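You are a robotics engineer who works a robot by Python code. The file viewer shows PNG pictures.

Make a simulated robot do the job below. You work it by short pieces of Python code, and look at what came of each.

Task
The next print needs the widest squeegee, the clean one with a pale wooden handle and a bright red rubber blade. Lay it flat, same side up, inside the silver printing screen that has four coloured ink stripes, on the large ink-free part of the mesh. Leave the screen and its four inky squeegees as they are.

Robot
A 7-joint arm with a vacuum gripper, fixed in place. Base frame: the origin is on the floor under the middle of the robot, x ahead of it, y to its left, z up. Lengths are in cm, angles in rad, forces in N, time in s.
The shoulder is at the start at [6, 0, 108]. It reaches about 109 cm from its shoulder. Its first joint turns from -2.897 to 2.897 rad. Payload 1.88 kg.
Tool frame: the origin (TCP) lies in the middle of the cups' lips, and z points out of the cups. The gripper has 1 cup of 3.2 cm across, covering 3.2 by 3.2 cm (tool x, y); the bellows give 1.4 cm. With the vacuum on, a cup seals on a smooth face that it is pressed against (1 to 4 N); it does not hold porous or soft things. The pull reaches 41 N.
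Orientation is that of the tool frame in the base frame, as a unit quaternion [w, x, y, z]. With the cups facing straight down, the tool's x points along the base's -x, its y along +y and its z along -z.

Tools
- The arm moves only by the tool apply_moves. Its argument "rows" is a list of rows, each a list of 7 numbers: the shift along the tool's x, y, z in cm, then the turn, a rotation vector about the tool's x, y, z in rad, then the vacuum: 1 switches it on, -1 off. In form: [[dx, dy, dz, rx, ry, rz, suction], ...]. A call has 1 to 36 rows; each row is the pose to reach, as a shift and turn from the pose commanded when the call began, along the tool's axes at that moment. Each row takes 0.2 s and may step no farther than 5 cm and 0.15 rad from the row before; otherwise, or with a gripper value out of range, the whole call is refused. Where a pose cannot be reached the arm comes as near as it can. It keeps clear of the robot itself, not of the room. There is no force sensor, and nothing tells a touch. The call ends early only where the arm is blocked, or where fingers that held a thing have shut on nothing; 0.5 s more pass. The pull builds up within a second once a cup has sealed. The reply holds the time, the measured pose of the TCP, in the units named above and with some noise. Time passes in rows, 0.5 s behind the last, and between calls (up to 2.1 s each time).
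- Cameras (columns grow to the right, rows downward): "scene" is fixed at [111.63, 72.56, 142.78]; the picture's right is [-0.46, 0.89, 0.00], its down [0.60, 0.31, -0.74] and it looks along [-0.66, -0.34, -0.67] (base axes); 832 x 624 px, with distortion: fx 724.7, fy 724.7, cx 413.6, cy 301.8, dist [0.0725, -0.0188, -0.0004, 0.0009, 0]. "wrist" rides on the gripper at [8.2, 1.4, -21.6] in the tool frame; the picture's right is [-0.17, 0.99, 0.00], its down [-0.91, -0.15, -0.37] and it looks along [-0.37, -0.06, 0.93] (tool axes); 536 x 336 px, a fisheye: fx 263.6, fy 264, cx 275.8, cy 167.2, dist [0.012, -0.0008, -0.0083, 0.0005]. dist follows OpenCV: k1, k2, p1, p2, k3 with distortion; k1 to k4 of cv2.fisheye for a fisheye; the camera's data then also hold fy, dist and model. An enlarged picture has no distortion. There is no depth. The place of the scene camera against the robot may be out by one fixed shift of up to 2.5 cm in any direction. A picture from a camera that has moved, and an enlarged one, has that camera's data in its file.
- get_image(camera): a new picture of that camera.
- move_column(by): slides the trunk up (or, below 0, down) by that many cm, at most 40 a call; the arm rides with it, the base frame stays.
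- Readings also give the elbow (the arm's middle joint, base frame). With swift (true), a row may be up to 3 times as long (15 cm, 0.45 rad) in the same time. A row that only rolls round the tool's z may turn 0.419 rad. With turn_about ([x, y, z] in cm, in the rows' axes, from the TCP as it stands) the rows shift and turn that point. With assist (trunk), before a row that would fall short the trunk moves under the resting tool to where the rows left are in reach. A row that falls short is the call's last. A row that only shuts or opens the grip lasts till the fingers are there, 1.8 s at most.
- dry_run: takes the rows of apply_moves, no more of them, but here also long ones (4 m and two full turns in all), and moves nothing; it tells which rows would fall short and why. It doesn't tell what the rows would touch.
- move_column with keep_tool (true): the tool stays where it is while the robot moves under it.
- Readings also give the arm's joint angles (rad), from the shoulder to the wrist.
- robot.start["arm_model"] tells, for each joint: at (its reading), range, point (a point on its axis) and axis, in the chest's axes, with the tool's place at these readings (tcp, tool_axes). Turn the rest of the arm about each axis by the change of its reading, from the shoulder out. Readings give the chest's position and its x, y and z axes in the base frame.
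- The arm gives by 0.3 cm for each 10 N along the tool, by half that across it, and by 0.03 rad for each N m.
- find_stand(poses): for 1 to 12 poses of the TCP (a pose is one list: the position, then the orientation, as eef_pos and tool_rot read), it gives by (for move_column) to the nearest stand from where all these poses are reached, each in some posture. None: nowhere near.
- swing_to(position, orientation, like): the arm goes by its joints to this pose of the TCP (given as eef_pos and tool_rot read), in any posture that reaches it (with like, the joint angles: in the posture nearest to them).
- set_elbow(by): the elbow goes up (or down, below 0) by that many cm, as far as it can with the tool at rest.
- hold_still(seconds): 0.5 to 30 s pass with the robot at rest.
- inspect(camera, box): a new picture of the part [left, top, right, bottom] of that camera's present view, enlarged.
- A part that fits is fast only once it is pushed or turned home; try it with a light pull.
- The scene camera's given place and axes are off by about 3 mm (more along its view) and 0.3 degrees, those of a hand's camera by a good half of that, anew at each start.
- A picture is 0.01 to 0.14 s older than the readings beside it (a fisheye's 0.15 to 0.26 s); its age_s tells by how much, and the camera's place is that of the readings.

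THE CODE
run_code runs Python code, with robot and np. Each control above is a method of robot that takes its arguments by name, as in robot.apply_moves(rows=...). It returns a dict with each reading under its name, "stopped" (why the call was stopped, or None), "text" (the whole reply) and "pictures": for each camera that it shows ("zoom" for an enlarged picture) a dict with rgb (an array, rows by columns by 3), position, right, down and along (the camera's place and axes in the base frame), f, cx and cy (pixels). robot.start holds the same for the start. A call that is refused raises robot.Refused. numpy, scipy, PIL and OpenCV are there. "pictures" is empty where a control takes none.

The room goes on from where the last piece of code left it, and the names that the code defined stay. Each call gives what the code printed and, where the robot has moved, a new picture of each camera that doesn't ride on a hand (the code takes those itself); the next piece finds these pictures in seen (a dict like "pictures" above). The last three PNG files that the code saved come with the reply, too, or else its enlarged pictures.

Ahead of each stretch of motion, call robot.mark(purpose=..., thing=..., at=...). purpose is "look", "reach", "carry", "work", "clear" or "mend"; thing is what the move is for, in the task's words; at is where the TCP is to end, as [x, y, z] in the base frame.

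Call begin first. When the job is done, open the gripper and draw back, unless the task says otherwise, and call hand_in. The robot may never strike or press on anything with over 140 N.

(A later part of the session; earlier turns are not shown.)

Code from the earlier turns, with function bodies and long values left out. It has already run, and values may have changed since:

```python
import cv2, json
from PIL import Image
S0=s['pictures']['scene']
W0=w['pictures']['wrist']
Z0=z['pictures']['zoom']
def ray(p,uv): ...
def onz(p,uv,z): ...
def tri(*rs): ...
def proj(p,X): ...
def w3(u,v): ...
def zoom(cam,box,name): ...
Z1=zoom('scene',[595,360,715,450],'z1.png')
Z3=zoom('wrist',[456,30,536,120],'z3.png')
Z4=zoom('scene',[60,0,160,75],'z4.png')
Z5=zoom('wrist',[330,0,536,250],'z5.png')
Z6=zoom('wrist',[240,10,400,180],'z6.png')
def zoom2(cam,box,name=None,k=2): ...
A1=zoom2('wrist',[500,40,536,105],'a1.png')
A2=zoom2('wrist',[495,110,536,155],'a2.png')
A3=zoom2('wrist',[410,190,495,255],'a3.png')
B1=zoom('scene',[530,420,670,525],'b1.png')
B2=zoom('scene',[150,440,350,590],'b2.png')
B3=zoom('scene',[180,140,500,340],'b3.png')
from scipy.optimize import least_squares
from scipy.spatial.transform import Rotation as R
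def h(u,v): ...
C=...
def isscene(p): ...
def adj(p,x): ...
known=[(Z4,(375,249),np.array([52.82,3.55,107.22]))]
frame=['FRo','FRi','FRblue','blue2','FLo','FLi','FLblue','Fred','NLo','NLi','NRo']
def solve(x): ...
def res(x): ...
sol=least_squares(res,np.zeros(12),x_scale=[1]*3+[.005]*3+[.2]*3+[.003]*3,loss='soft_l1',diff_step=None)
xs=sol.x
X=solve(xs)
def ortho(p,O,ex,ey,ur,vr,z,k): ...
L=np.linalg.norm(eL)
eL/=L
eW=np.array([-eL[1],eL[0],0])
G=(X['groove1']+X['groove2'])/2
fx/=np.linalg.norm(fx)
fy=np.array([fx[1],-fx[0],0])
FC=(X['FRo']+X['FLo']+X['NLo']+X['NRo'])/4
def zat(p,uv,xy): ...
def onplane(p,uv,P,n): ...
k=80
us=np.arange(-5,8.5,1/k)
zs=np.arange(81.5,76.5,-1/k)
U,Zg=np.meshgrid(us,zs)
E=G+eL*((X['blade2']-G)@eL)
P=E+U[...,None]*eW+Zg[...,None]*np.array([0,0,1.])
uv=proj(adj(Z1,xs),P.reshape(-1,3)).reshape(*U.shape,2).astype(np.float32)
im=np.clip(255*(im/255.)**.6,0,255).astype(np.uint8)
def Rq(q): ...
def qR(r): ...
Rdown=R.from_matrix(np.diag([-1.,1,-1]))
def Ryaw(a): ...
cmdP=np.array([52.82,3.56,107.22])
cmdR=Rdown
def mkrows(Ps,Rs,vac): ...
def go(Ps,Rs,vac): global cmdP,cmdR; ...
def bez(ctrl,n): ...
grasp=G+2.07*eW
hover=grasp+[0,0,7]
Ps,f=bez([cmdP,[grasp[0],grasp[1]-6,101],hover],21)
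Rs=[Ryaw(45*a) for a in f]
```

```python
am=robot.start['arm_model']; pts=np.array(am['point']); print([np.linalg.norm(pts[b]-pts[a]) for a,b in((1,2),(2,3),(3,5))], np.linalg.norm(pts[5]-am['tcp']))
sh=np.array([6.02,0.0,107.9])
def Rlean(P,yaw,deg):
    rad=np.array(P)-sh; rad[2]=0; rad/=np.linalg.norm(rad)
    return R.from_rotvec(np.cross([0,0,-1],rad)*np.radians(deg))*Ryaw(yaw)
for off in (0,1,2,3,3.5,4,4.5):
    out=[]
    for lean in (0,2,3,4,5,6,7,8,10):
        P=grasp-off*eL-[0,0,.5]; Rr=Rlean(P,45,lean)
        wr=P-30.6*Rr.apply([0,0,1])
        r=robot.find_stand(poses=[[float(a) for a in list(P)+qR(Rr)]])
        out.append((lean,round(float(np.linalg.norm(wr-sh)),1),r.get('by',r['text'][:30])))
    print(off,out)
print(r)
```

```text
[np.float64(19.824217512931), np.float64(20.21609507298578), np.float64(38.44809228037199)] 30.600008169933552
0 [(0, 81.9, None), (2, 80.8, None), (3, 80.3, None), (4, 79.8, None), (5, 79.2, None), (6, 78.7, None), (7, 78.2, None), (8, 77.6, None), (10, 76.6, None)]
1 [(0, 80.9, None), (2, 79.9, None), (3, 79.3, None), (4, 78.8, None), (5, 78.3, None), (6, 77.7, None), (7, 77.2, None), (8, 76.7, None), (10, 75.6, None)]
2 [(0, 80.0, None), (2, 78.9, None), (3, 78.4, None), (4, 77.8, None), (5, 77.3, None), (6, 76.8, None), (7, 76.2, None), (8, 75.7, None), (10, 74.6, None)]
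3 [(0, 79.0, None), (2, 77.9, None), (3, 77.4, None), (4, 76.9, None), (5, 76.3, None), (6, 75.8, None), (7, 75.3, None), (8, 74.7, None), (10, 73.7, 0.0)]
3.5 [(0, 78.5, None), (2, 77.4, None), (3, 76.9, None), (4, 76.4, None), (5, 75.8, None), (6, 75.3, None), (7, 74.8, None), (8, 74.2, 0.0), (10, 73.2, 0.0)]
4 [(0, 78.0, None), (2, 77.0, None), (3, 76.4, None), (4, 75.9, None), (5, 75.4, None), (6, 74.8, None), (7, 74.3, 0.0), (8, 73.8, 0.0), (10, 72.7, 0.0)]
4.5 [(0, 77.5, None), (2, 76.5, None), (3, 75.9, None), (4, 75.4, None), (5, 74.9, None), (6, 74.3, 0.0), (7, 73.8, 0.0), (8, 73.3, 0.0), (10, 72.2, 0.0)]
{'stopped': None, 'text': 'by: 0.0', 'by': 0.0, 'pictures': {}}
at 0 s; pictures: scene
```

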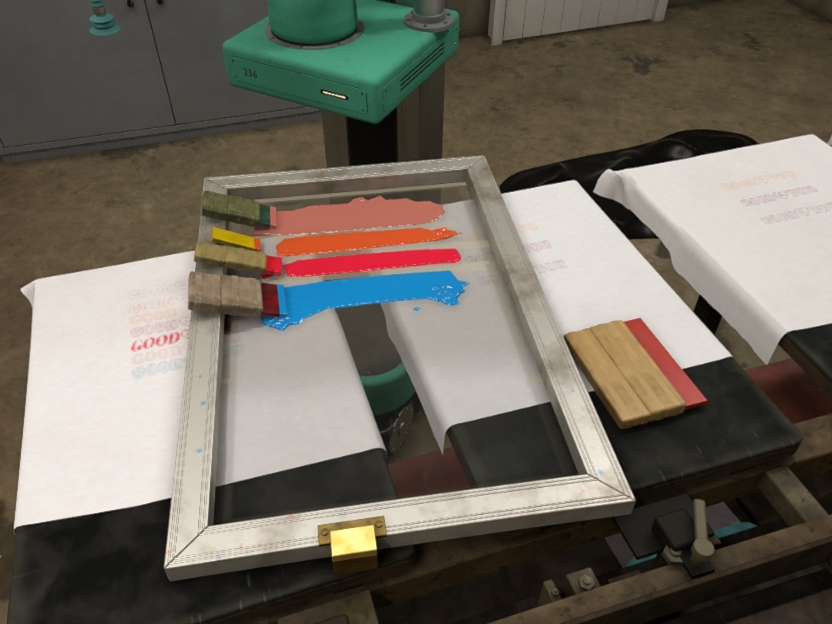

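```python
def approach(P,Rr,n=21,up=6):
    hv=P+[0,0,up]; rad=P-sh; rad[2]=0; rad/=np.linalg.norm(rad); hv=hv-1.5*rad
    Ps,f=bez([cmdP,[hv[0],hv[1]-8,101],hv],n)
    rv=(cmdR.inv()*Rr).as_rotvec()
    return list(Ps),[cmdR*R.from_rotvec(rv*a) for a in f]
for off in (0,2,3,4,4.5):
    for lean in (0,3,5,7,10,13):
        P=grasp-off*eL-[0,0,.5]; Rr=Rlean(P,45,lean)
        wr=P-30.6*Rr.apply([0,0,1])
        Ps,Rs=approach(P,Rr)
        r=robot.dry_run(rows=mkrows(Ps+[P],Rs+[Rr],-1))
        print(off,lean,round(float(np.linalg.norm(wr-sh)),1),r['text'][:260])
```

```text
0 0 81.9 would fall short: row 18, 19, 20, 21, 22 (row 18: the arm is stretched; short by 1.2 cm and 0.017 rad; no clear posture reaches the last pose from here; it does with the tool turned by [0.524, 0.0, 0.0] rad about the base axes; with assist the robot looks for 
0 3 80.3 would fall short: row 20, 21, 22 (row 20: the arm is stretched; short by 1.6 cm and 0.017 rad; no clear posture reaches the last pose from here; it does with the tool turned by [0.192, -0.192, 0.0] rad about the base axes; with assist the robot looks for a pla
0 5 79.2 would fall short: row 22 (row 22: the arm is stretched; short by 3.1 cm and 0.0 rad; no clear posture reaches the last pose from here; it does with the tool turned by [0.262, 0.0, 0.017] rad about the base axes; with assist the robot looks for a place from whi
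0 7 78.2 every row is in reach
0 10 76.6 every row is in reach
0 13 75.0 every row is in reach
2 0 80.0 would fall short: row 21, 22 (row 21: the arm is stretched; short by 0.6 cm and 0.0 rad; no clear posture reaches the last pose from here; it does with the tool turned by [0.192, -0.192, 0.0] rad about the base axes; with assist the robot looks for a place fro
2 3 78.4 every row is in reach
2 5 77.3 every row is in reach
2 7 76.2 every row is in reach
2 10 74.6 every row is in reach
2 13 73.1 every row is in reach
3 0 79.0 would fall short: row 22 (row 22: the arm is stretched; short by 1.1 cm and 0.0 rad; no clear posture reaches the last pose from here; it does with the tool turned by [0.262, 0.0, 0.0] rad about the base axes; with assist the robot looks for a place from which
3 3 77.4 every row is in reach
3 5 76.3 every row is in reach
3 7 75.3 every row is in reach
3 10 73.7 every row is in reach
3 13 72.1 every row is in reach
4 0 78.0 every row is in reach
4 3 76.4 every row is in reach
4 5 75.4 every row is in reach
4 7 74.3 every row is in reach
4 10 72.7 every row is in reach
4 13 71.1 every row is in reach
4.5 0 77.5 every row is in reach
4.5 3 75.9 every row is in reach
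4.5 5 74.9 every row is in reach
4.5 7 73.8 every row is in reach
4.5 10 72.2 every row is in reach
4.5 13 70.6 every row is in reach
at 0 s; pictures: scene
```

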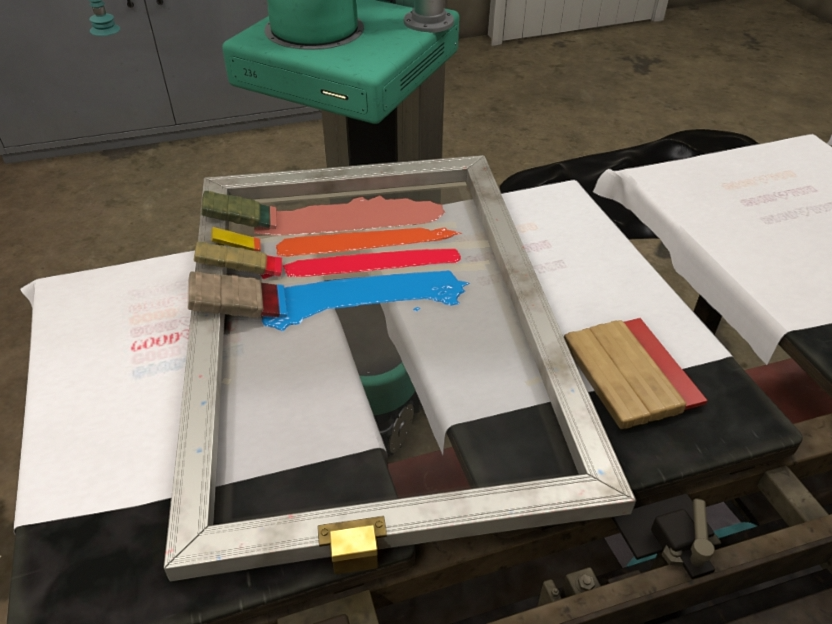

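```python
gp=grasp-2.0*eL; Rg=Rlean(gp,45,6)
hv=gp-5*Rg.apply([0,0,1])
Ps,f=bez([cmdP,[hv[0]-1,hv[1]-5,100],hv],21)
rv=(cmdR.inv()*Rg).as_rotvec(); Rs=[cmdR*R.from_rotvec(rv*a) for a in f]
t=robot.dry_run(rows=mkrows(list(Ps)+[gp-[0,0,.8]],Rs+[Rg],-1))['text']; print(t,hv)
if t.startswith('every'):
    robot.mark(purpose='reach',thing='the clean widest squeegee',at=[float(a) for a in gp])
    r1=go(Ps,Rs,-1)
    w=robot.get_image(camera='wrist'); W1=w['pictures']['wrist']; print(w['text'])
    Image.fromarray(W1['rgb']).resize((1608,1008),Image.LANCZOS).save('w1.png')
    print(qR(Rg))
```

```text
every row is in reach [47.19 67.9  85.07]
clock: 5.3
eef_pos: [47.4, 67.83, 85.04]
tool_rot: [0.042, -0.381, 0.923, 0.031]
joint angles: [-1.023, 1.162, -0.009, 0.644, -0.422, 1.468, -0.185]
elbow: [25.62, 32.48, 119.9]
joints allow a turn about the tool's z of: [3.142, -2.793]
trunk travel left (down, up): [-52.3, 6.7]
chest position: [0.12, 0.26, 107.99]
chest axes: [[1.0, 0.0, -0.0005], [0.0, 1.0, -0.0016], [0.0005, 0.0016, 1.0]] None
taken
[np.float64(0.04219477343342799), np.float64(-0.3821589780210331), np.float64(0.9226133877210195), np.float64(0.03096212865364738)]
at 5 s; pictures: scene, w1.png
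```

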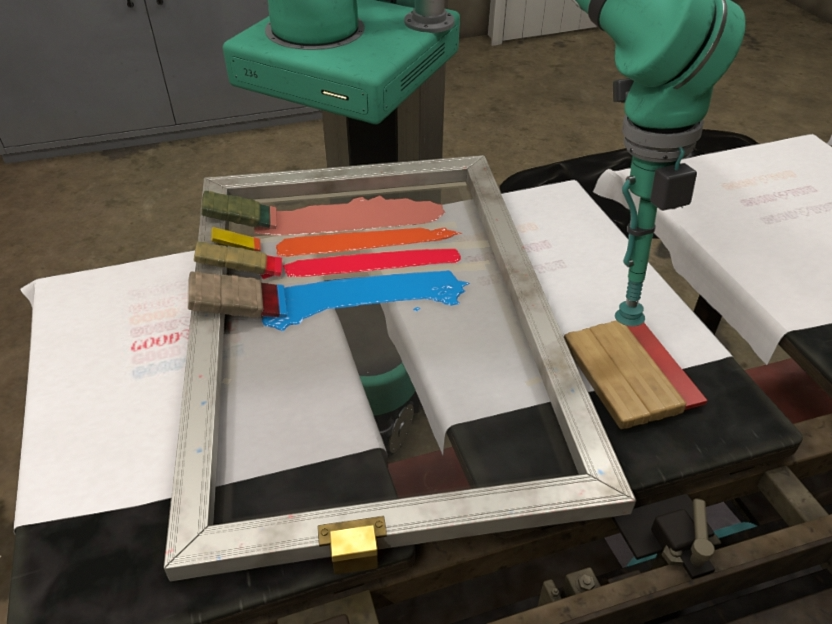

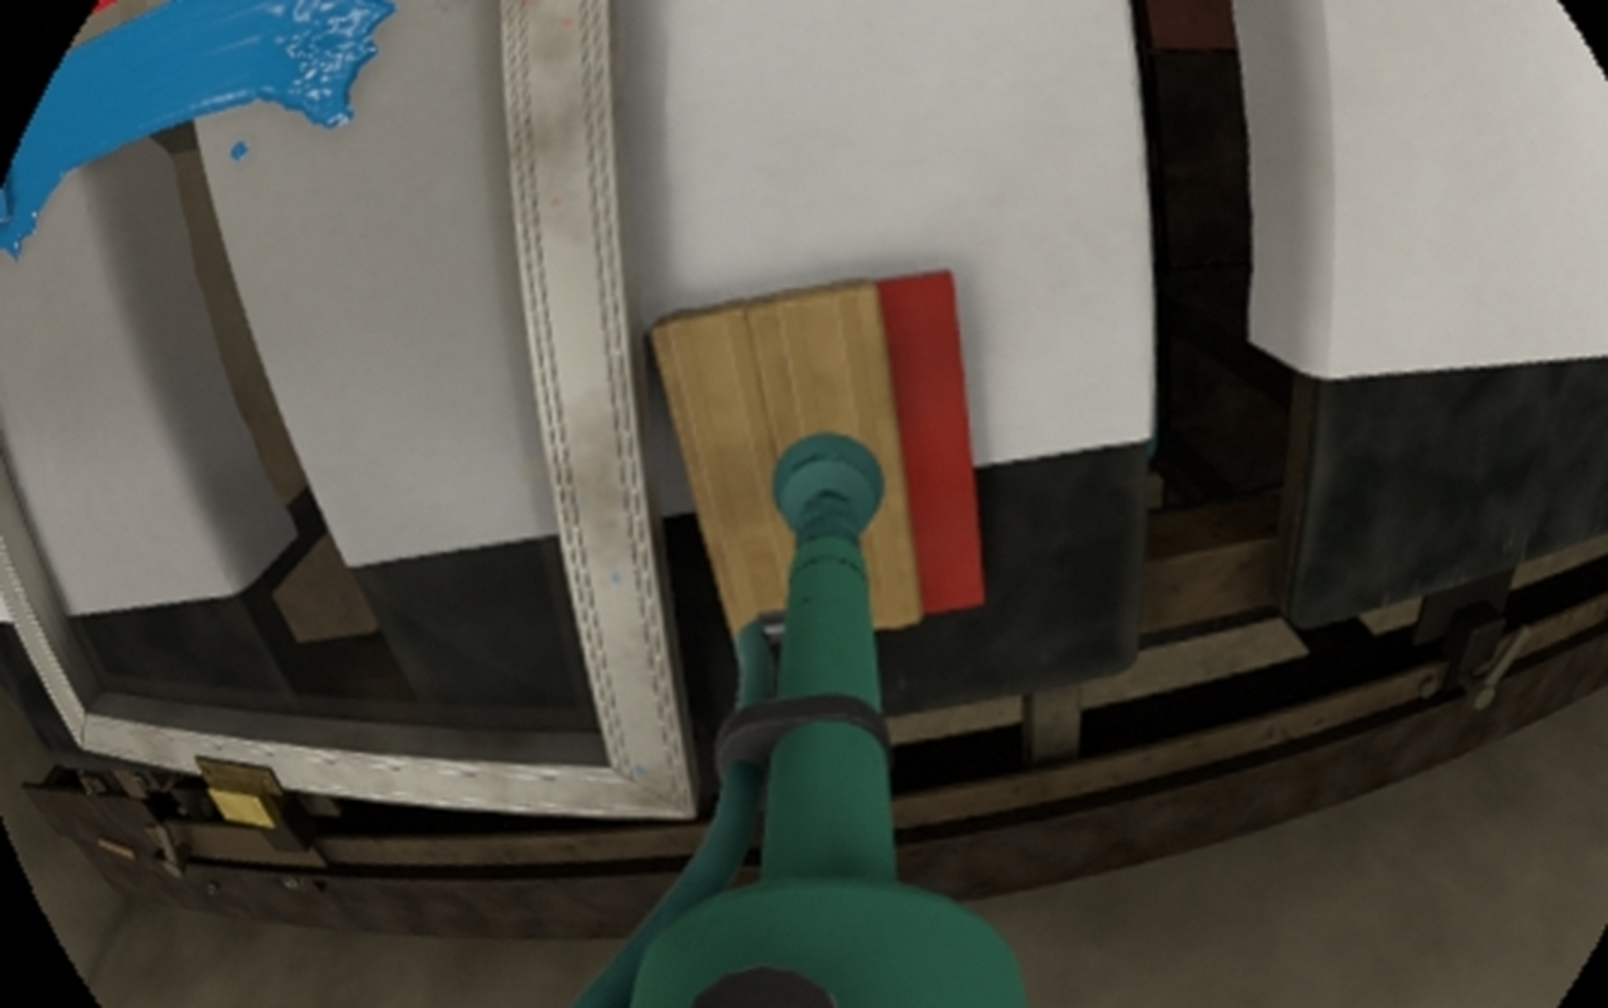

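```python
D1=zoom2('wrist',[200,75,345,220],'d1.png')
D2=zoom2('wrist',[160,180,260,280],'d2.png')
D3=zoom('scene',[570,275,690,365],'d3.png')
print(proj(adj(D3,xs),[r1['eef_pos']]))
for n in('blade1','blade2','groove1'): print(n,proj(adj(D1,xs),[X[n]])*2+.5)
for n in('FRo','FRi','FRblue','blue2'): print(n,proj(adj(D2,xs),[X[n]])*2+.5)
print(W1['position'],D1['position'],D2['position'])
```

```text
[[417.65 295.47]]
blade1 [[851.21 144.25]]
blade2 [[922.37 923.49]]
groove1 [[365.33 237.97]]
FRo [[783.93 909.71]]
FRi [[509.02 747.61]]
FRblue [[605.04 749.61]]
blue2 [[548.13 125.22]]
[ 39.39  61.21 105.71] [ 39.39  61.21 105.71] [ 39.39  61.21 105.71]
at 5 s; pictures: d1.png, d2.png, d3.png
```

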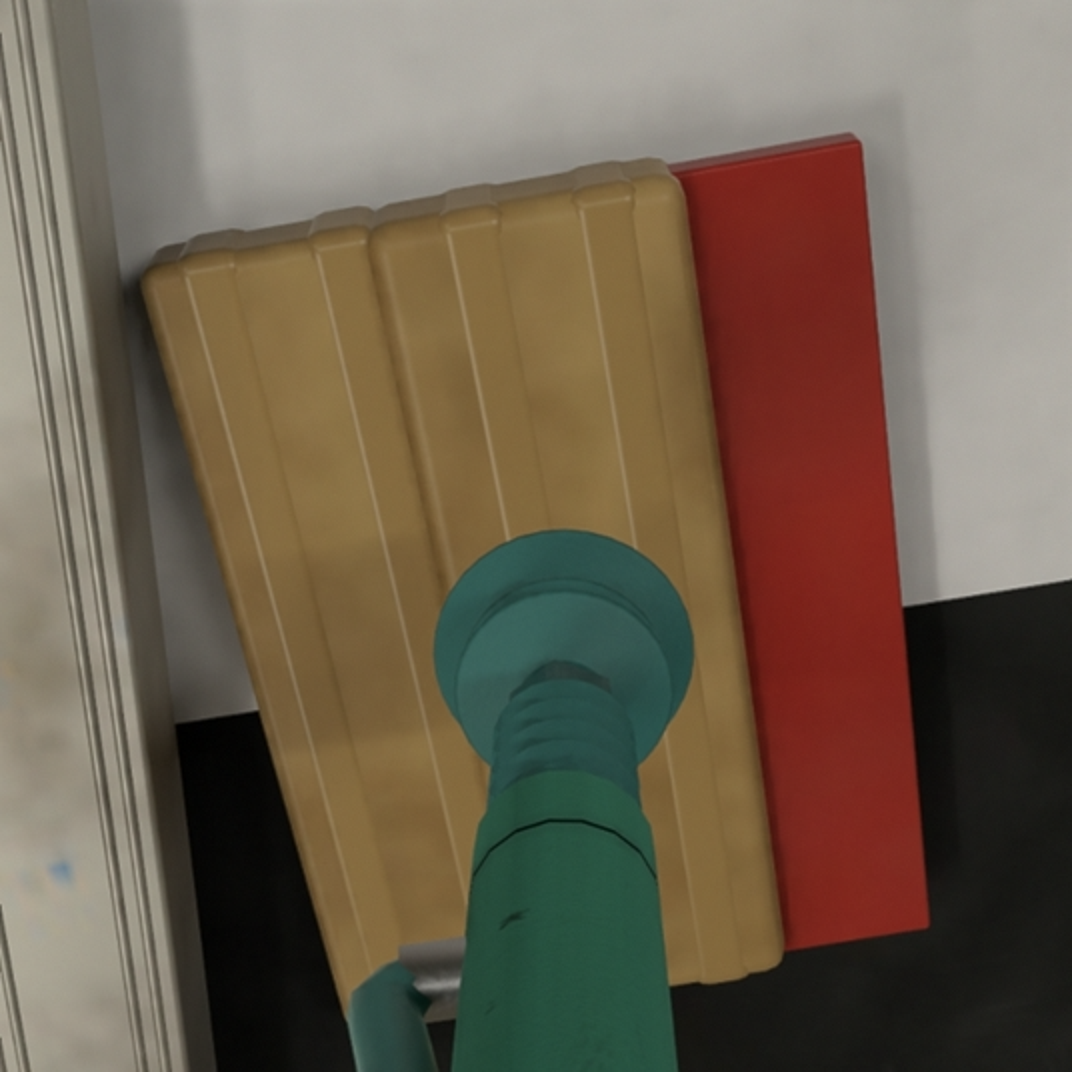

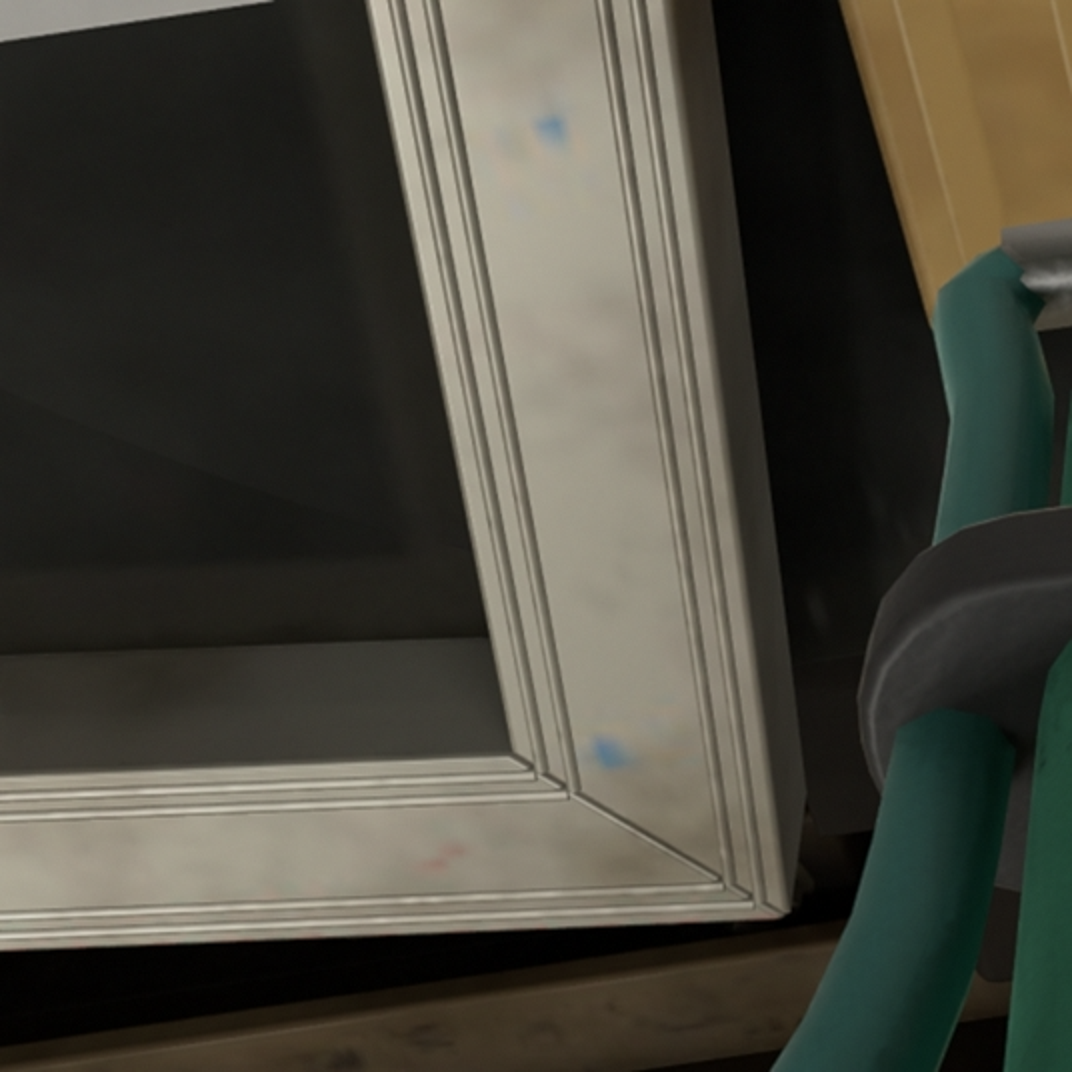

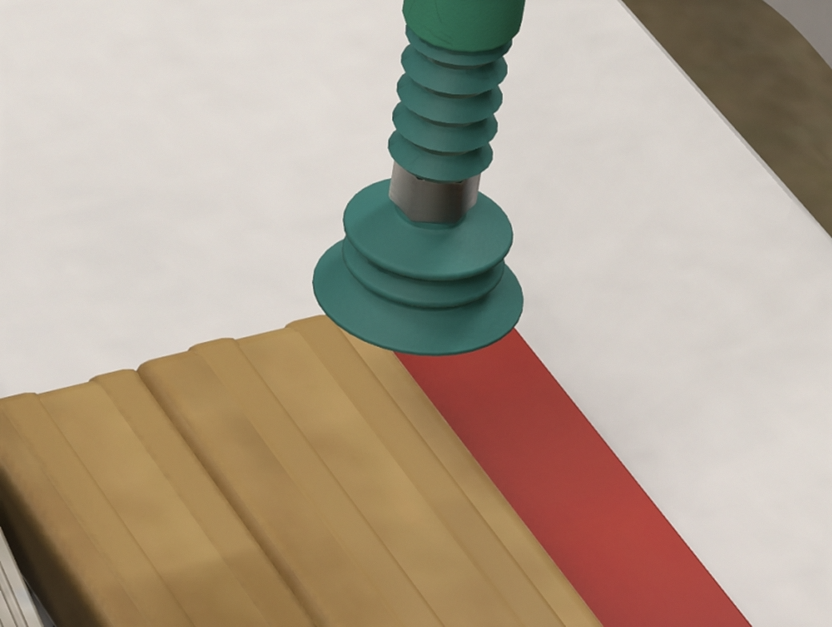

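```python
C['blade1'].append((D1,h(860,141)));C['blade2'].append((D1,h(929,927)));C['groove1'].append((D1,h(370,234)))
C['FRo'].append((D2,h(790,914)));C['FRi'].append((D2,h(511,754)));C['FRblue'].append((D2,h(606,753)));C['blue2'].append((D2,h(552,128)))
C['dot'].append((W1,w3(238,151)))
known.append((D3,(418,291),np.array(r1['eef_pos'])))
known.append((D1,h(563,657),np.array(r1['eef_pos'])))
sol=least_squares(res,xs,x_scale=[1]*3+[.005]*3+[.2]*3+[.003]*3,loss='soft_l1'); xs=sol.x
print(xs[:3],xs[3:6]*57.3,xs[6:9],xs[9:]*57.3,sol.cost)
X=solve(xs)
for n,obs in C.items(): print(n,*tri(*[ray(adj(p,xs),uv) for p,uv in obs]))
print('tcp from cam',W1['position']-Rq(r1['tool_rot']).apply([8.2,1.4,-21.6]), W0['position']-Rdown.apply([8.2,1.4,-21.6]))
G=(X['groove1']+X['groove2'])/2; print(G)
ims=[]
for p in (Z0,D1):
    im=ortho(adj(p,xs),G,eW,eL,(-7,9),(-9,9),80.15,50); cv2.circle(im,(int(9.07*50),7*50),80,(0,0,255),1); ims.append(im)
Image.fromarray(np.hstack(ims)).save('o1.png')
```

```text
[-0.43  0.41 -1.16] [ 0.23 -0.2  -0.1 ] [-0.18  0.03  0.11] [0.03 0.07 0.03] 4.5131885505015905
FRo [67.11 74.36 80.48] [0.02, 0.03, 0.02]
FRi [66.34 69.4  80.51] [0.01, 0.01, 0.01]
FRblue [65.57 70.5  80.57] [0.02, 0.01, 0.02]
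blue2 [56.75 64.87 80.56] [0.02, 0.02, 0.01]
FLo [92.71 39.06 80.52] [0.03, 0.03]
FLi [87.78 39.8  80.48] [0.01, 0.01]
FLblue [81.56 33.64 80.56] [0.02, 0.02]
Fred [83.63 46.09 80.57] [0.01, 0.01]
NLo [41.5   1.84 80.5 ] [0.02, 0.02]
NLi [42.38  6.89 80.69] [0.02, 0.02]
NRo [16.01 37.14 80.48] [0.04, 0.04]
blade1 [40.54 68.46 79.36] [0.02, 0.02, 0.02]
blade2 [50.24 78.15 79.32] [0.03, 0.02, 0.02]
groove2 [55.19 73.09 79.69] [0.01, 0.01]
groove1 [45.53 63.49 79.65] [0.02, 0.02, 0.02]
knot [51.69 72.61 79.94] [0.02, 0.02]
dot [50.74 42.7  78.33] [0.01, 0.03, 0.02]
bluetip [43.05 46.69 78.36] [0.02, 0.02]
shirtR [40.95 79.54 78.22] [0.0, 0.0]
tcp from cam [47.33 67.89 85.02] [ 53.     3.58 107.18]
[50.36 68.29 79.67]
at 5 s; pictures: o1.png
```

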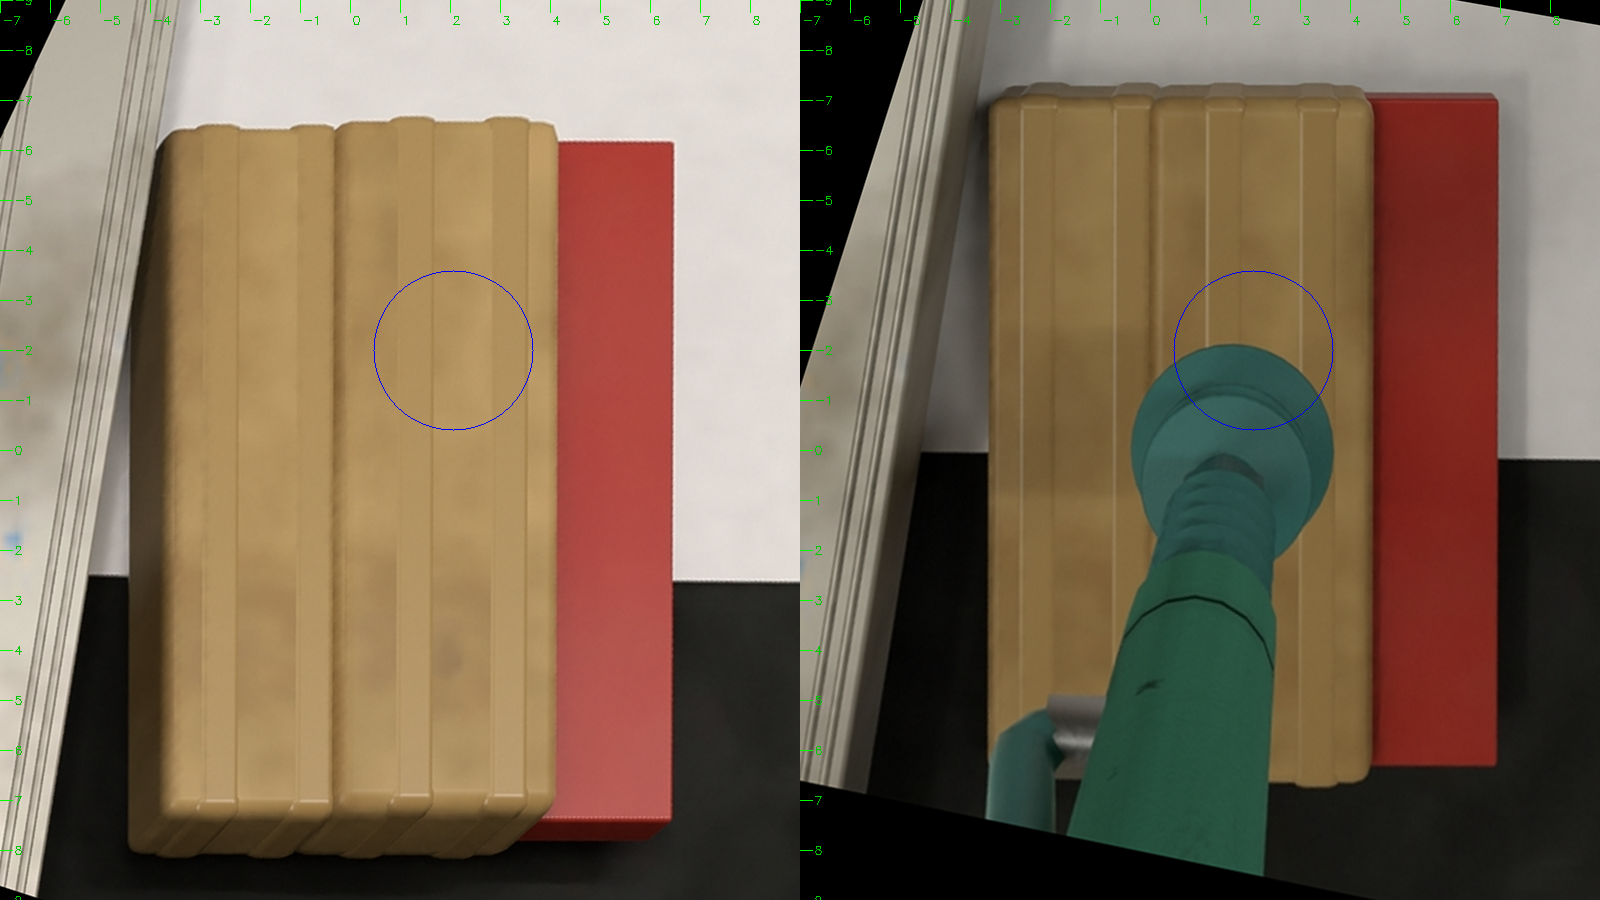

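```python
cmdP=np.array([47.36,67.85,85.05])
gp=G+2.22*eW-2.0*eL; gp[2]=79.95
end=gp-[0,0,.7]
Ps=[cmdP+(gp-cmdP)*a for a in (.12,.38,.65,.85,.97)]+[gp-[0,0,.35],end,end]
robot.mark(purpose='reach',thing='the clean widest squeegee',at=[float(a) for a in end])
r2=go(Ps,[Rg]*8,[-1]*5+[1]*3)
E1=zoom('scene',[540,290,740,440],'e1.png'); E2=zoom2('wrist',[200,75,345,220],'e2.png')
```

```text
clock: 7.0
eef_pos: [47.12, 68.4, 79.71]
tool_rot: [0.042, -0.381, 0.923, 0.031]
joint angles: [-1.028, 1.241, 0.009, 0.602, -0.4, 1.401, -0.154]
elbow: [25.92, 33.28, 116.87]
joints allow a turn about the tool's z of: [3.142, -2.793]
trunk travel left (down, up): [-52.3, 6.7]
chest position: [-0.06, 0.19, 107.95]
chest axes: [[1.0, 0.0001, 0.0006], [-0.0001, 1.0, -0.0004], [-0.0006, 0.0004, 1.0]] None
at 7 s; pictures: scene, e1.png, e2.png
```

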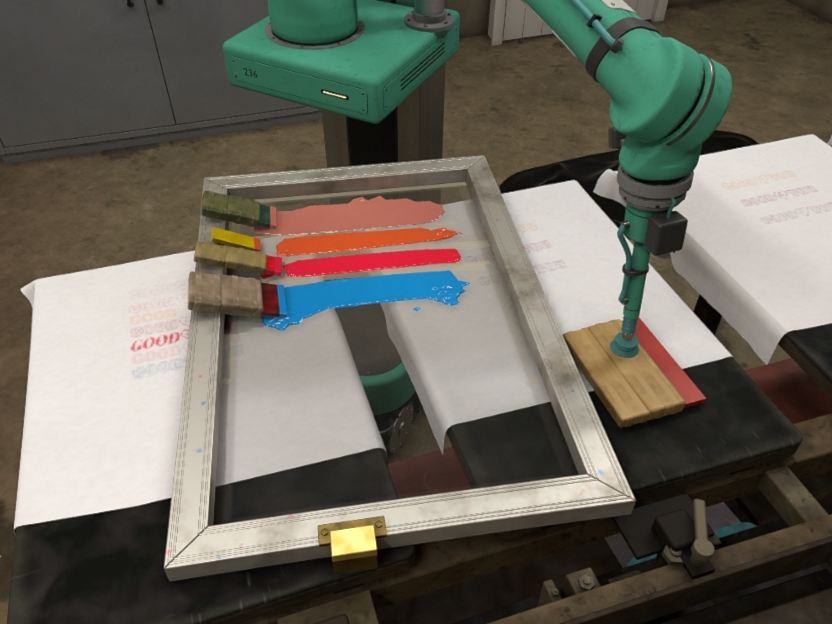

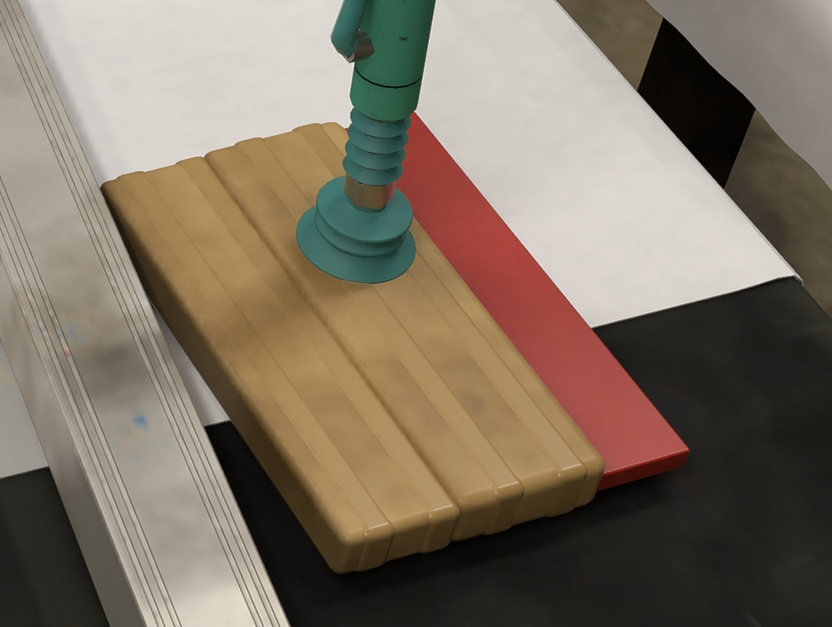

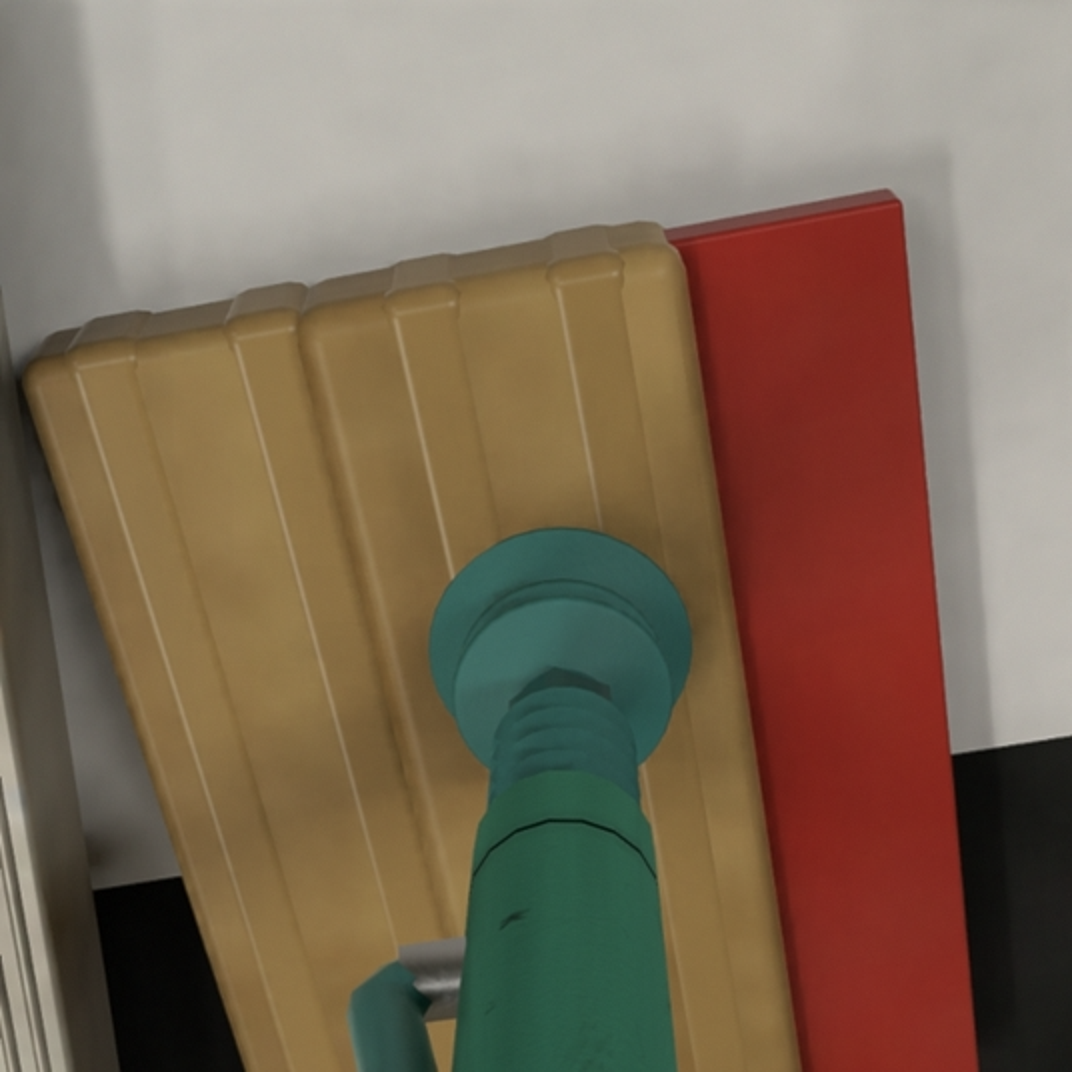

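```python
top=cmdP+[0,0,7.5]+0.3*eW-0.5*eL
Ps=[cmdP+(top-cmdP)*a for a in (.05,.15,.33,.57,.79,.94,1)]
print(robot.dry_run(rows=mkrows(Ps,[Rg]*7,1))['text'])
tgt=FC+14.5*fy; 
robot.mark(purpose='carry',thing='the clean widest squeegee',at=[float(a) for a in top])
r3=go(Ps,[Rg]*7,1); print(top)
F1=zoom('scene',[550,230,750,380],'f1.png'); F2=zoom2('wrist',[185,75,365,255],'f2.png')
```

```text
every row is in reach
clock: 9.6
eef_pos: [46.58, 68.31, 86.81]
tool_rot: [0.04, -0.381, 0.923, 0.031]
joint angles: [-1.033, 1.183, -0.037, 0.599, -0.45, 1.541, -0.202]
elbow: [25.56, 32.66, 119.96]
joints allow a turn about the tool's z of: [3.142, -2.793]
trunk travel left (down, up): [-52.3, 6.7]
chest position: [-0.03, 0.2, 107.95]
chest axes: [[1.0, 0.0, 0.0004], [0.0, 1.0, -0.0005], [-0.0004, 0.0005, 1.0]] None
[46.81 68.3  86.75]
at 10 s; pictures: scene, f1.png, f2.png
```

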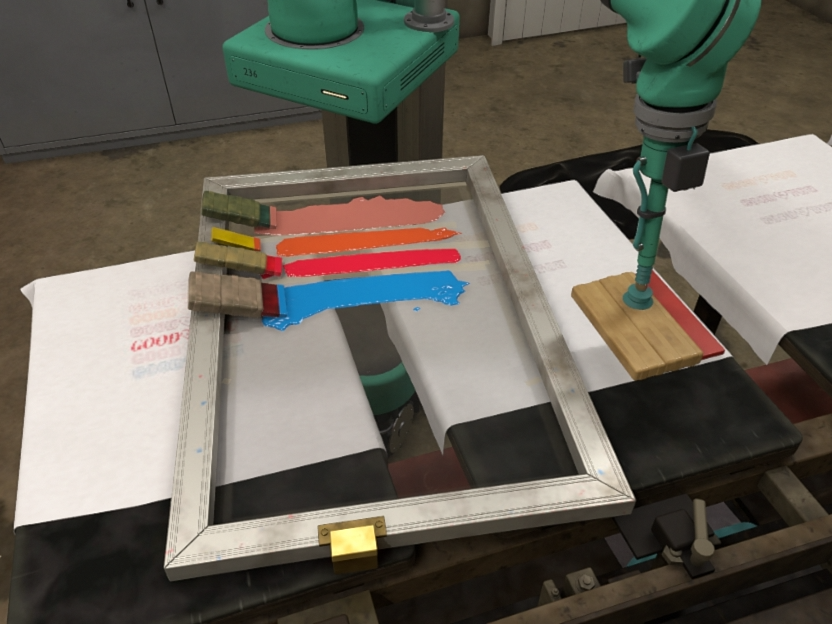

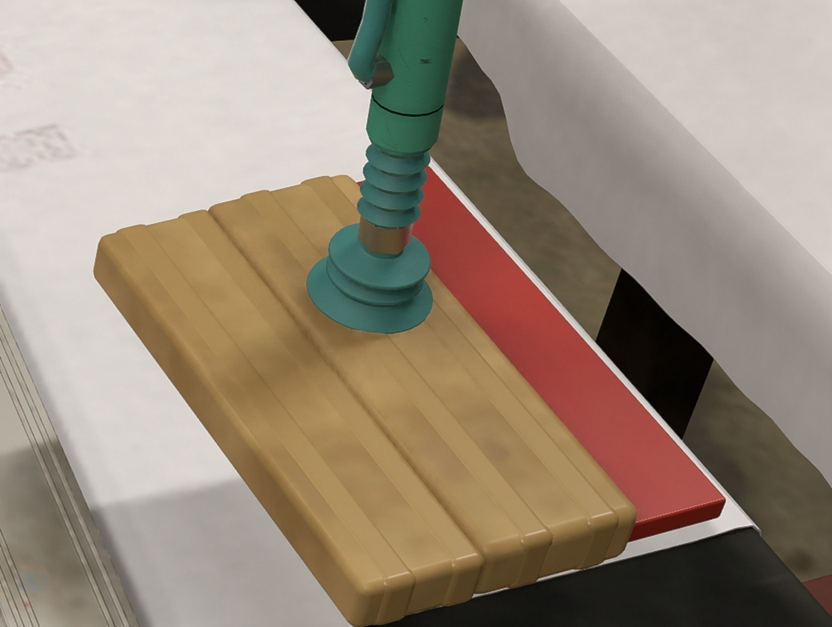

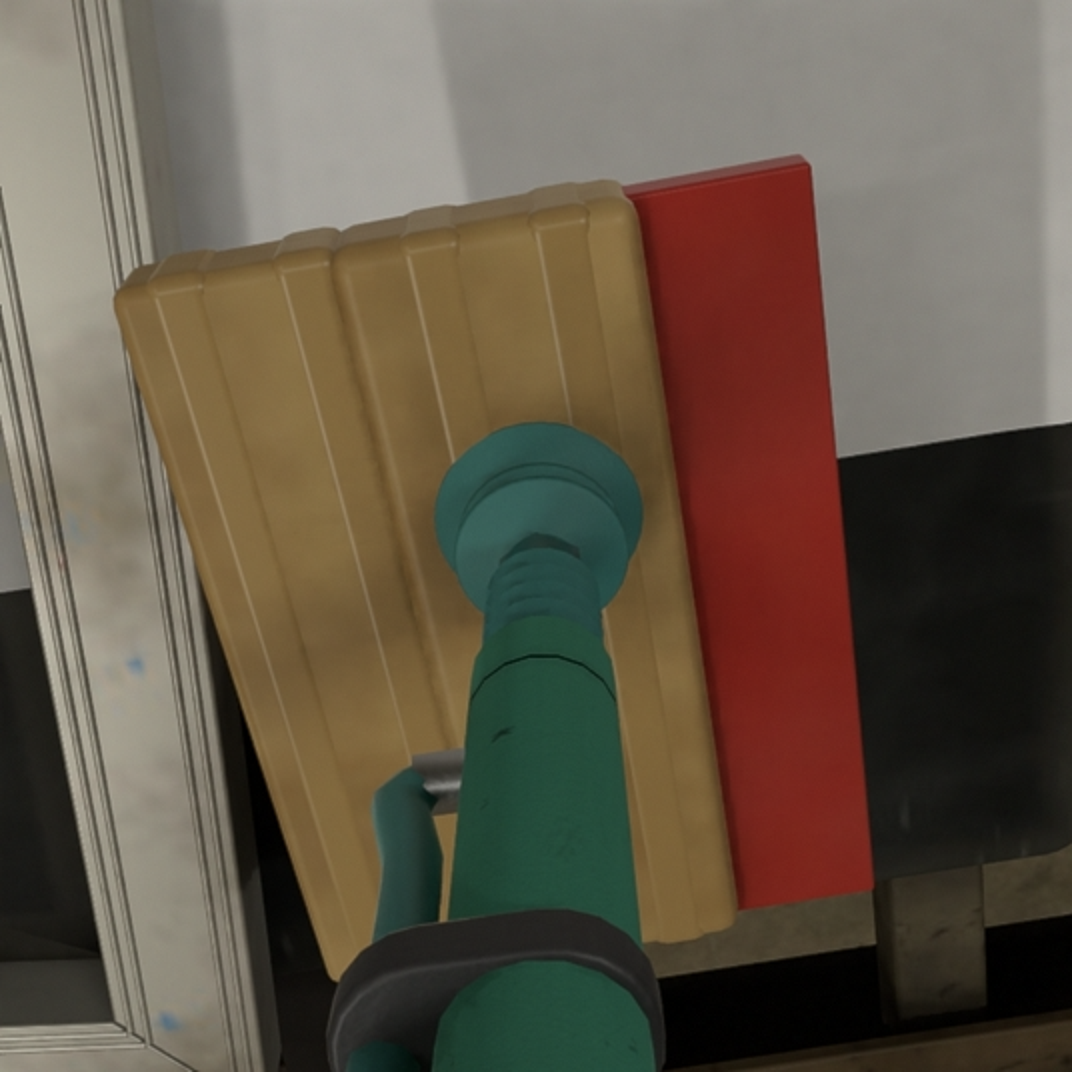

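```python
# model points: rest pose; observations now
X['knot']=tri(*[ray(adj(p,xs),uv) for p,uv in C['knot']])[0]
bandA=onz(adj(D1,xs),h(186,273),79.85); bandB=onz(adj(Z0,xs),(378,531),79.82)
obs=[(X['blade1'],F2,h(811,165)),(X['blade2'],F2,h(873,889)),(X['groove1'],F2,h(333,255)),(bandA,F2,h(155,295)),
     (X['blade1'],F1,(430,167)),(X['blade2'],F1,(725,500)),(X['groove1'],F1,(208,210)),(X['groove2'],F1,(483,558)),(X['knot'],F1,(493,450)),(bandB,F1,(399,575))]
c0=G+1.8*eW; c0[2]=79.95
def rr(x):
    r=[]
    for P,p,uv in obs:
        Q=R.from_rotvec(x[3:]).apply(P-c0)+c0+x[:3]; o,d=ray(adj(p,xs),uv); r+=list(np.cross(Q-o,d))
    return r
s_=least_squares(rr,[0,0,7,0,0,0]); print(s_.x[:3],np.degrees(s_.x[3:]),np.abs(s_.fun).max())
Ro=R.from_rotvec(s_.x[3:]); cnow=c0+s_.x[:3]
Rfix=R.from_euler('z',-9,degrees=True)*Ro.inv()
FC=(X['FRo']+X['FLo']+X['NLo']+X['NRo'])/4
ct=FC+14.0*fy+0.5*fx; ct[2]=79.95+0.08
Pt=ct+Rfix.apply(np.array(r3['eef_pos'])-cnow); Rt=Rfix*cmdR
print(Pt,Rt.apply([0,0,1]),np.linalg.norm(Pt-30.6*Rt.apply([0,0,1])-sh))
cmdP=np.array([46.65,68.3,86.78])
pre=Pt+[0,0,1.2]
Ps,f=bez([cmdP,cmdP+(pre-cmdP)*[.6,.6,0]+[0,0,1],[pre[0],pre[1],88],pre],16)
rv=(cmdR.inv()*Rt).as_rotvec(); Rs=[cmdR*R.from_rotvec(rv*min(1,a/.85)) for a in f]
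for p in Ps: print(np.array([(p-FC)@fx,(p-FC)@fy,p[2]]))
print(robot.dry_run(rows=mkrows(list(Ps)+[Pt-[0,0,.3]],Rs+[Rt],1))['text'])
```

```text
[-0.79 -0.21  7.  ] [0.64 0.48 0.33] 0.07174887516038986
[63.51 45.99 79.89] [ 0.07  0.07 -0.99] 70.60082085710937
[28.57 11.55 86.8 ]
[27.44 11.57 86.87]
[25.55 11.61 86.97]
[23.14 11.65 87.1 ]
[20.73 11.7  87.2 ]
[18.31 11.74 87.27]
[15.9  11.79 87.3 ]
[13.48 11.83 87.27]
[11.07 11.87 87.15]
[ 8.67 11.92 86.9 ]
[ 6.3  11.96 86.45]
[ 4.02 12.   85.64]
[ 2.09 12.04 84.22]
[ 1.19 12.05 82.58]
[ 1.   12.06 81.47]
[ 0.98 12.06 81.09]
every row is in reach
at 10 s; pictures: scene
```

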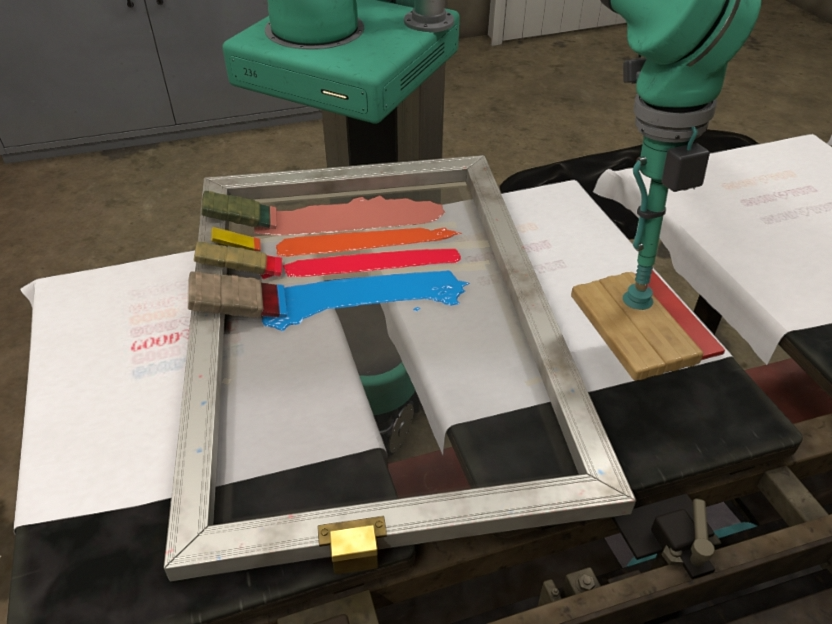

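```python
endp=Pt-[0,0,.15]
Ps2=list(Ps[:-1])+[Pt+[0,0,.85],Pt+[0,0,.35],Pt+[0,0,.03],endp]; Rs2=Rs[:-1]+[Rt]*4
robot.mark(purpose='carry',thing='the clean widest squeegee',at=[float(a) for a in endp])
r4=go(Ps2,Rs2,1); print(endp)
H1=zoom('scene',[280,330,480,480],'h1.png'); H2=zoom2('wrist',[185,75,365,255],'h2.png')
```

```text
clock: 13.7
eef_pos: [63.47, 46.12, 80.02]
tool_rot: [0.046, -0.307, 0.95, 0.021]
joint angles: [-0.67, 0.92, 0.19, 0.962, -0.298, 1.138, -0.269]
elbow: [33.4, 22.06, 125.27]
joints allow a turn about the tool's z of: [3.142, -2.618]
trunk travel left (down, up): [-52.3, 6.7]
chest position: [-0.07, 0.15, 107.96]
chest axes: [[1.0, -0.0001, 0.0007], [0.0001, 1.0, -0.0001], [-0.0007, 0.0001, 1.0]] None
[63.51 45.99 79.74]
at 14 s; pictures: scene, h1.png, h2.png
```

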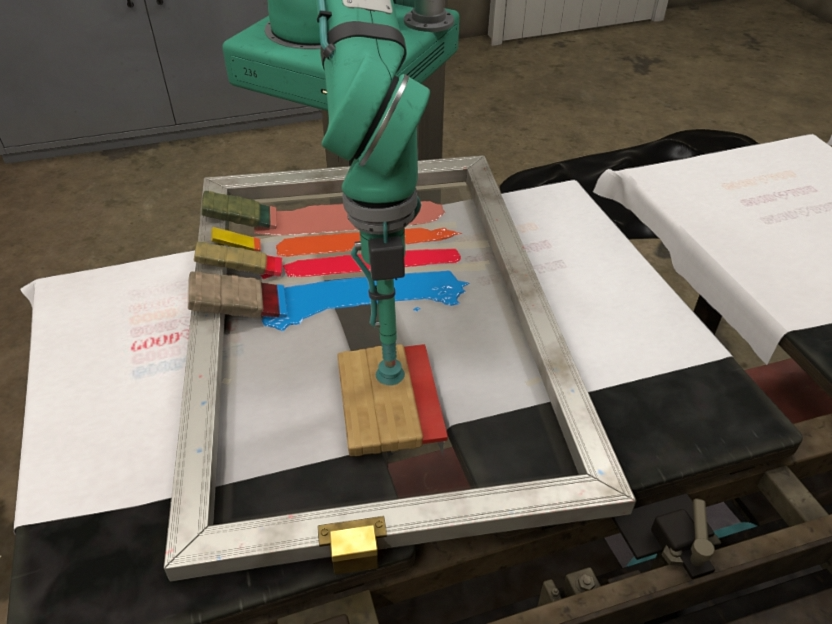

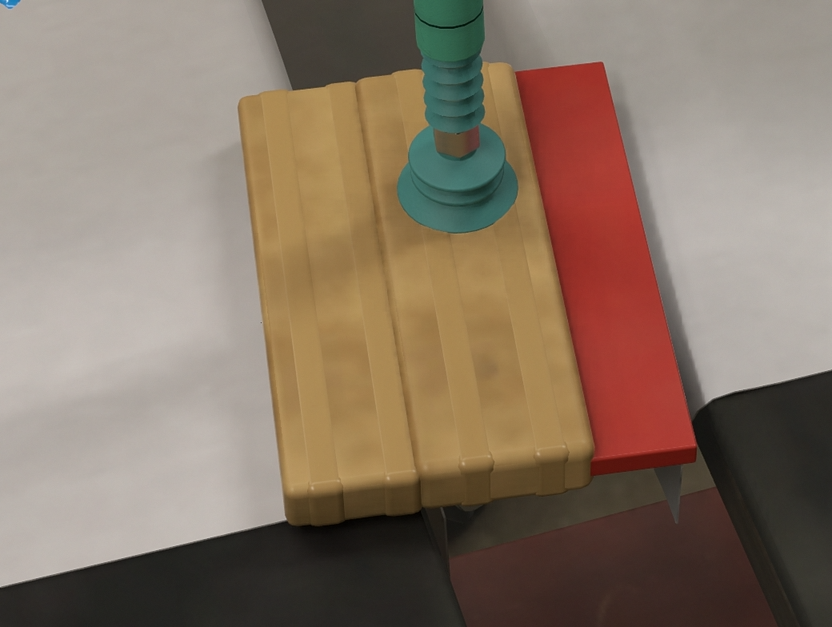

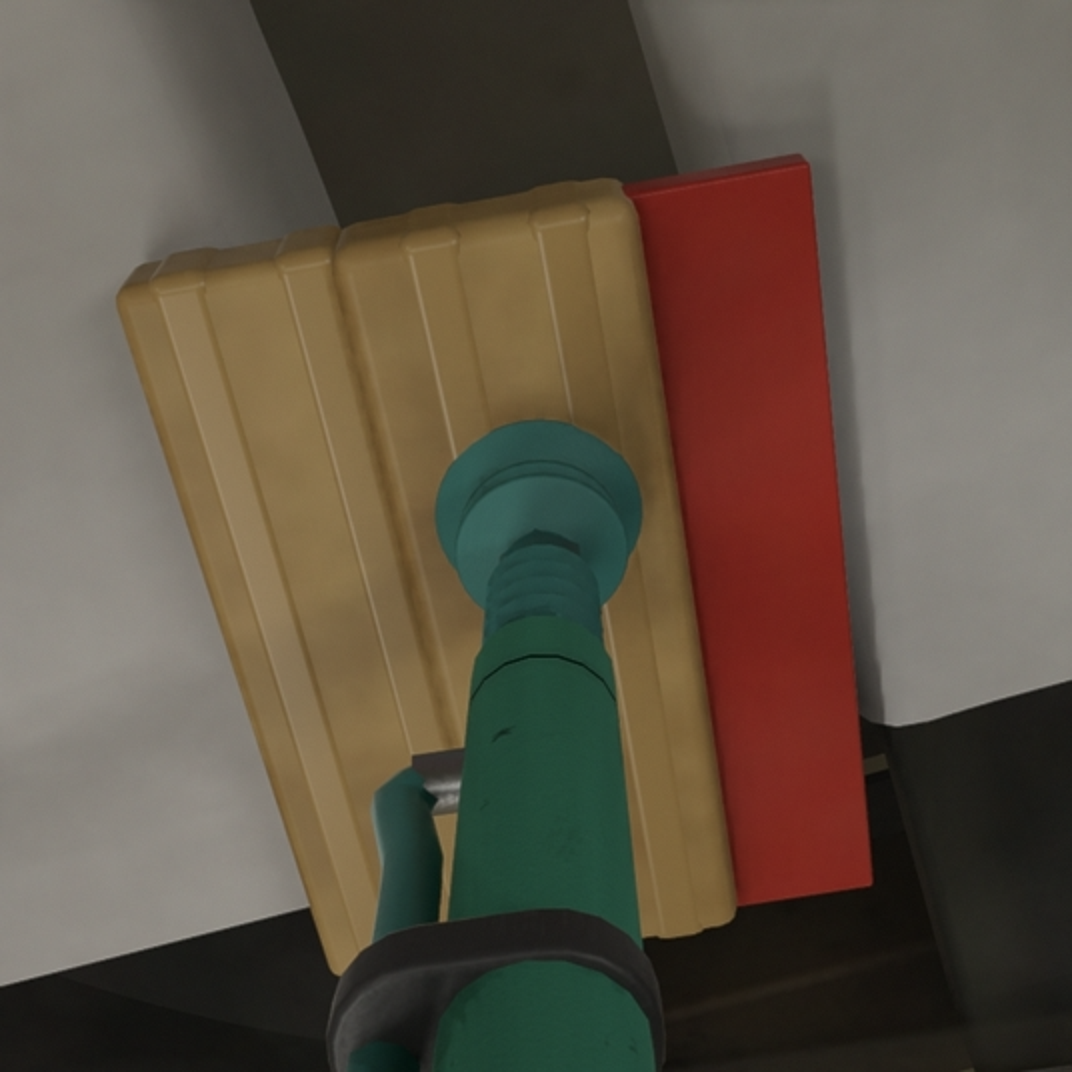

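```python
up=-Rt.apply([0,0,1])
Ps=[cmdP+up*a for a in (0,0,0.1,0.4,1.2,3,6,9.5,13,15.5,17,17.5)]
robot.mark(purpose='clear',thing='the clean widest squeegee',at=[float(a) for a in Ps[-1]])
r5=go(Ps,[Rt]*len(Ps),-1)
J1=zoom('scene',[280,330,480,480],'j1.png')
W5=robot.get_image(camera='wrist')['pictures']['wrist']; Image.fromarray(W5['rgb']).resize((1072,672),Image.LANCZOS).save('j2.png')
J3=robot.inspect(camera='scene',box=[180,140,500,340])['pictures']['zoom']
Image.fromarray(np.hstack([J3['rgb'],np.clip(3*np.abs(J3['rgb'].astype(int)-B3['rgb']),0,255).astype(np.uint8)])).save('j3.png')
```

```text
clock: 17.6
eef_pos: [62.34, 44.87, 97.41]
tool_rot: [0.045, -0.307, 0.95, 0.021]
joint angles: [-0.668, 0.745, 0.084, 0.979, -0.412, 1.461, -0.379]
elbow: [30.2, 19.14, 133.0]
joints allow a turn about the tool's z of: [3.316, -2.618]
trunk travel left (down, up): [-52.3, 6.7]
chest position: [0.02, 0.13, 107.93]
chest axes: [[1.0, 0.0, -0.0006], [0.0, 1.0, -0.0011], [0.0006, 0.0011, 1.0]] None
at 18 s; pictures: scene, j1.png, j2.png, j3.png
```

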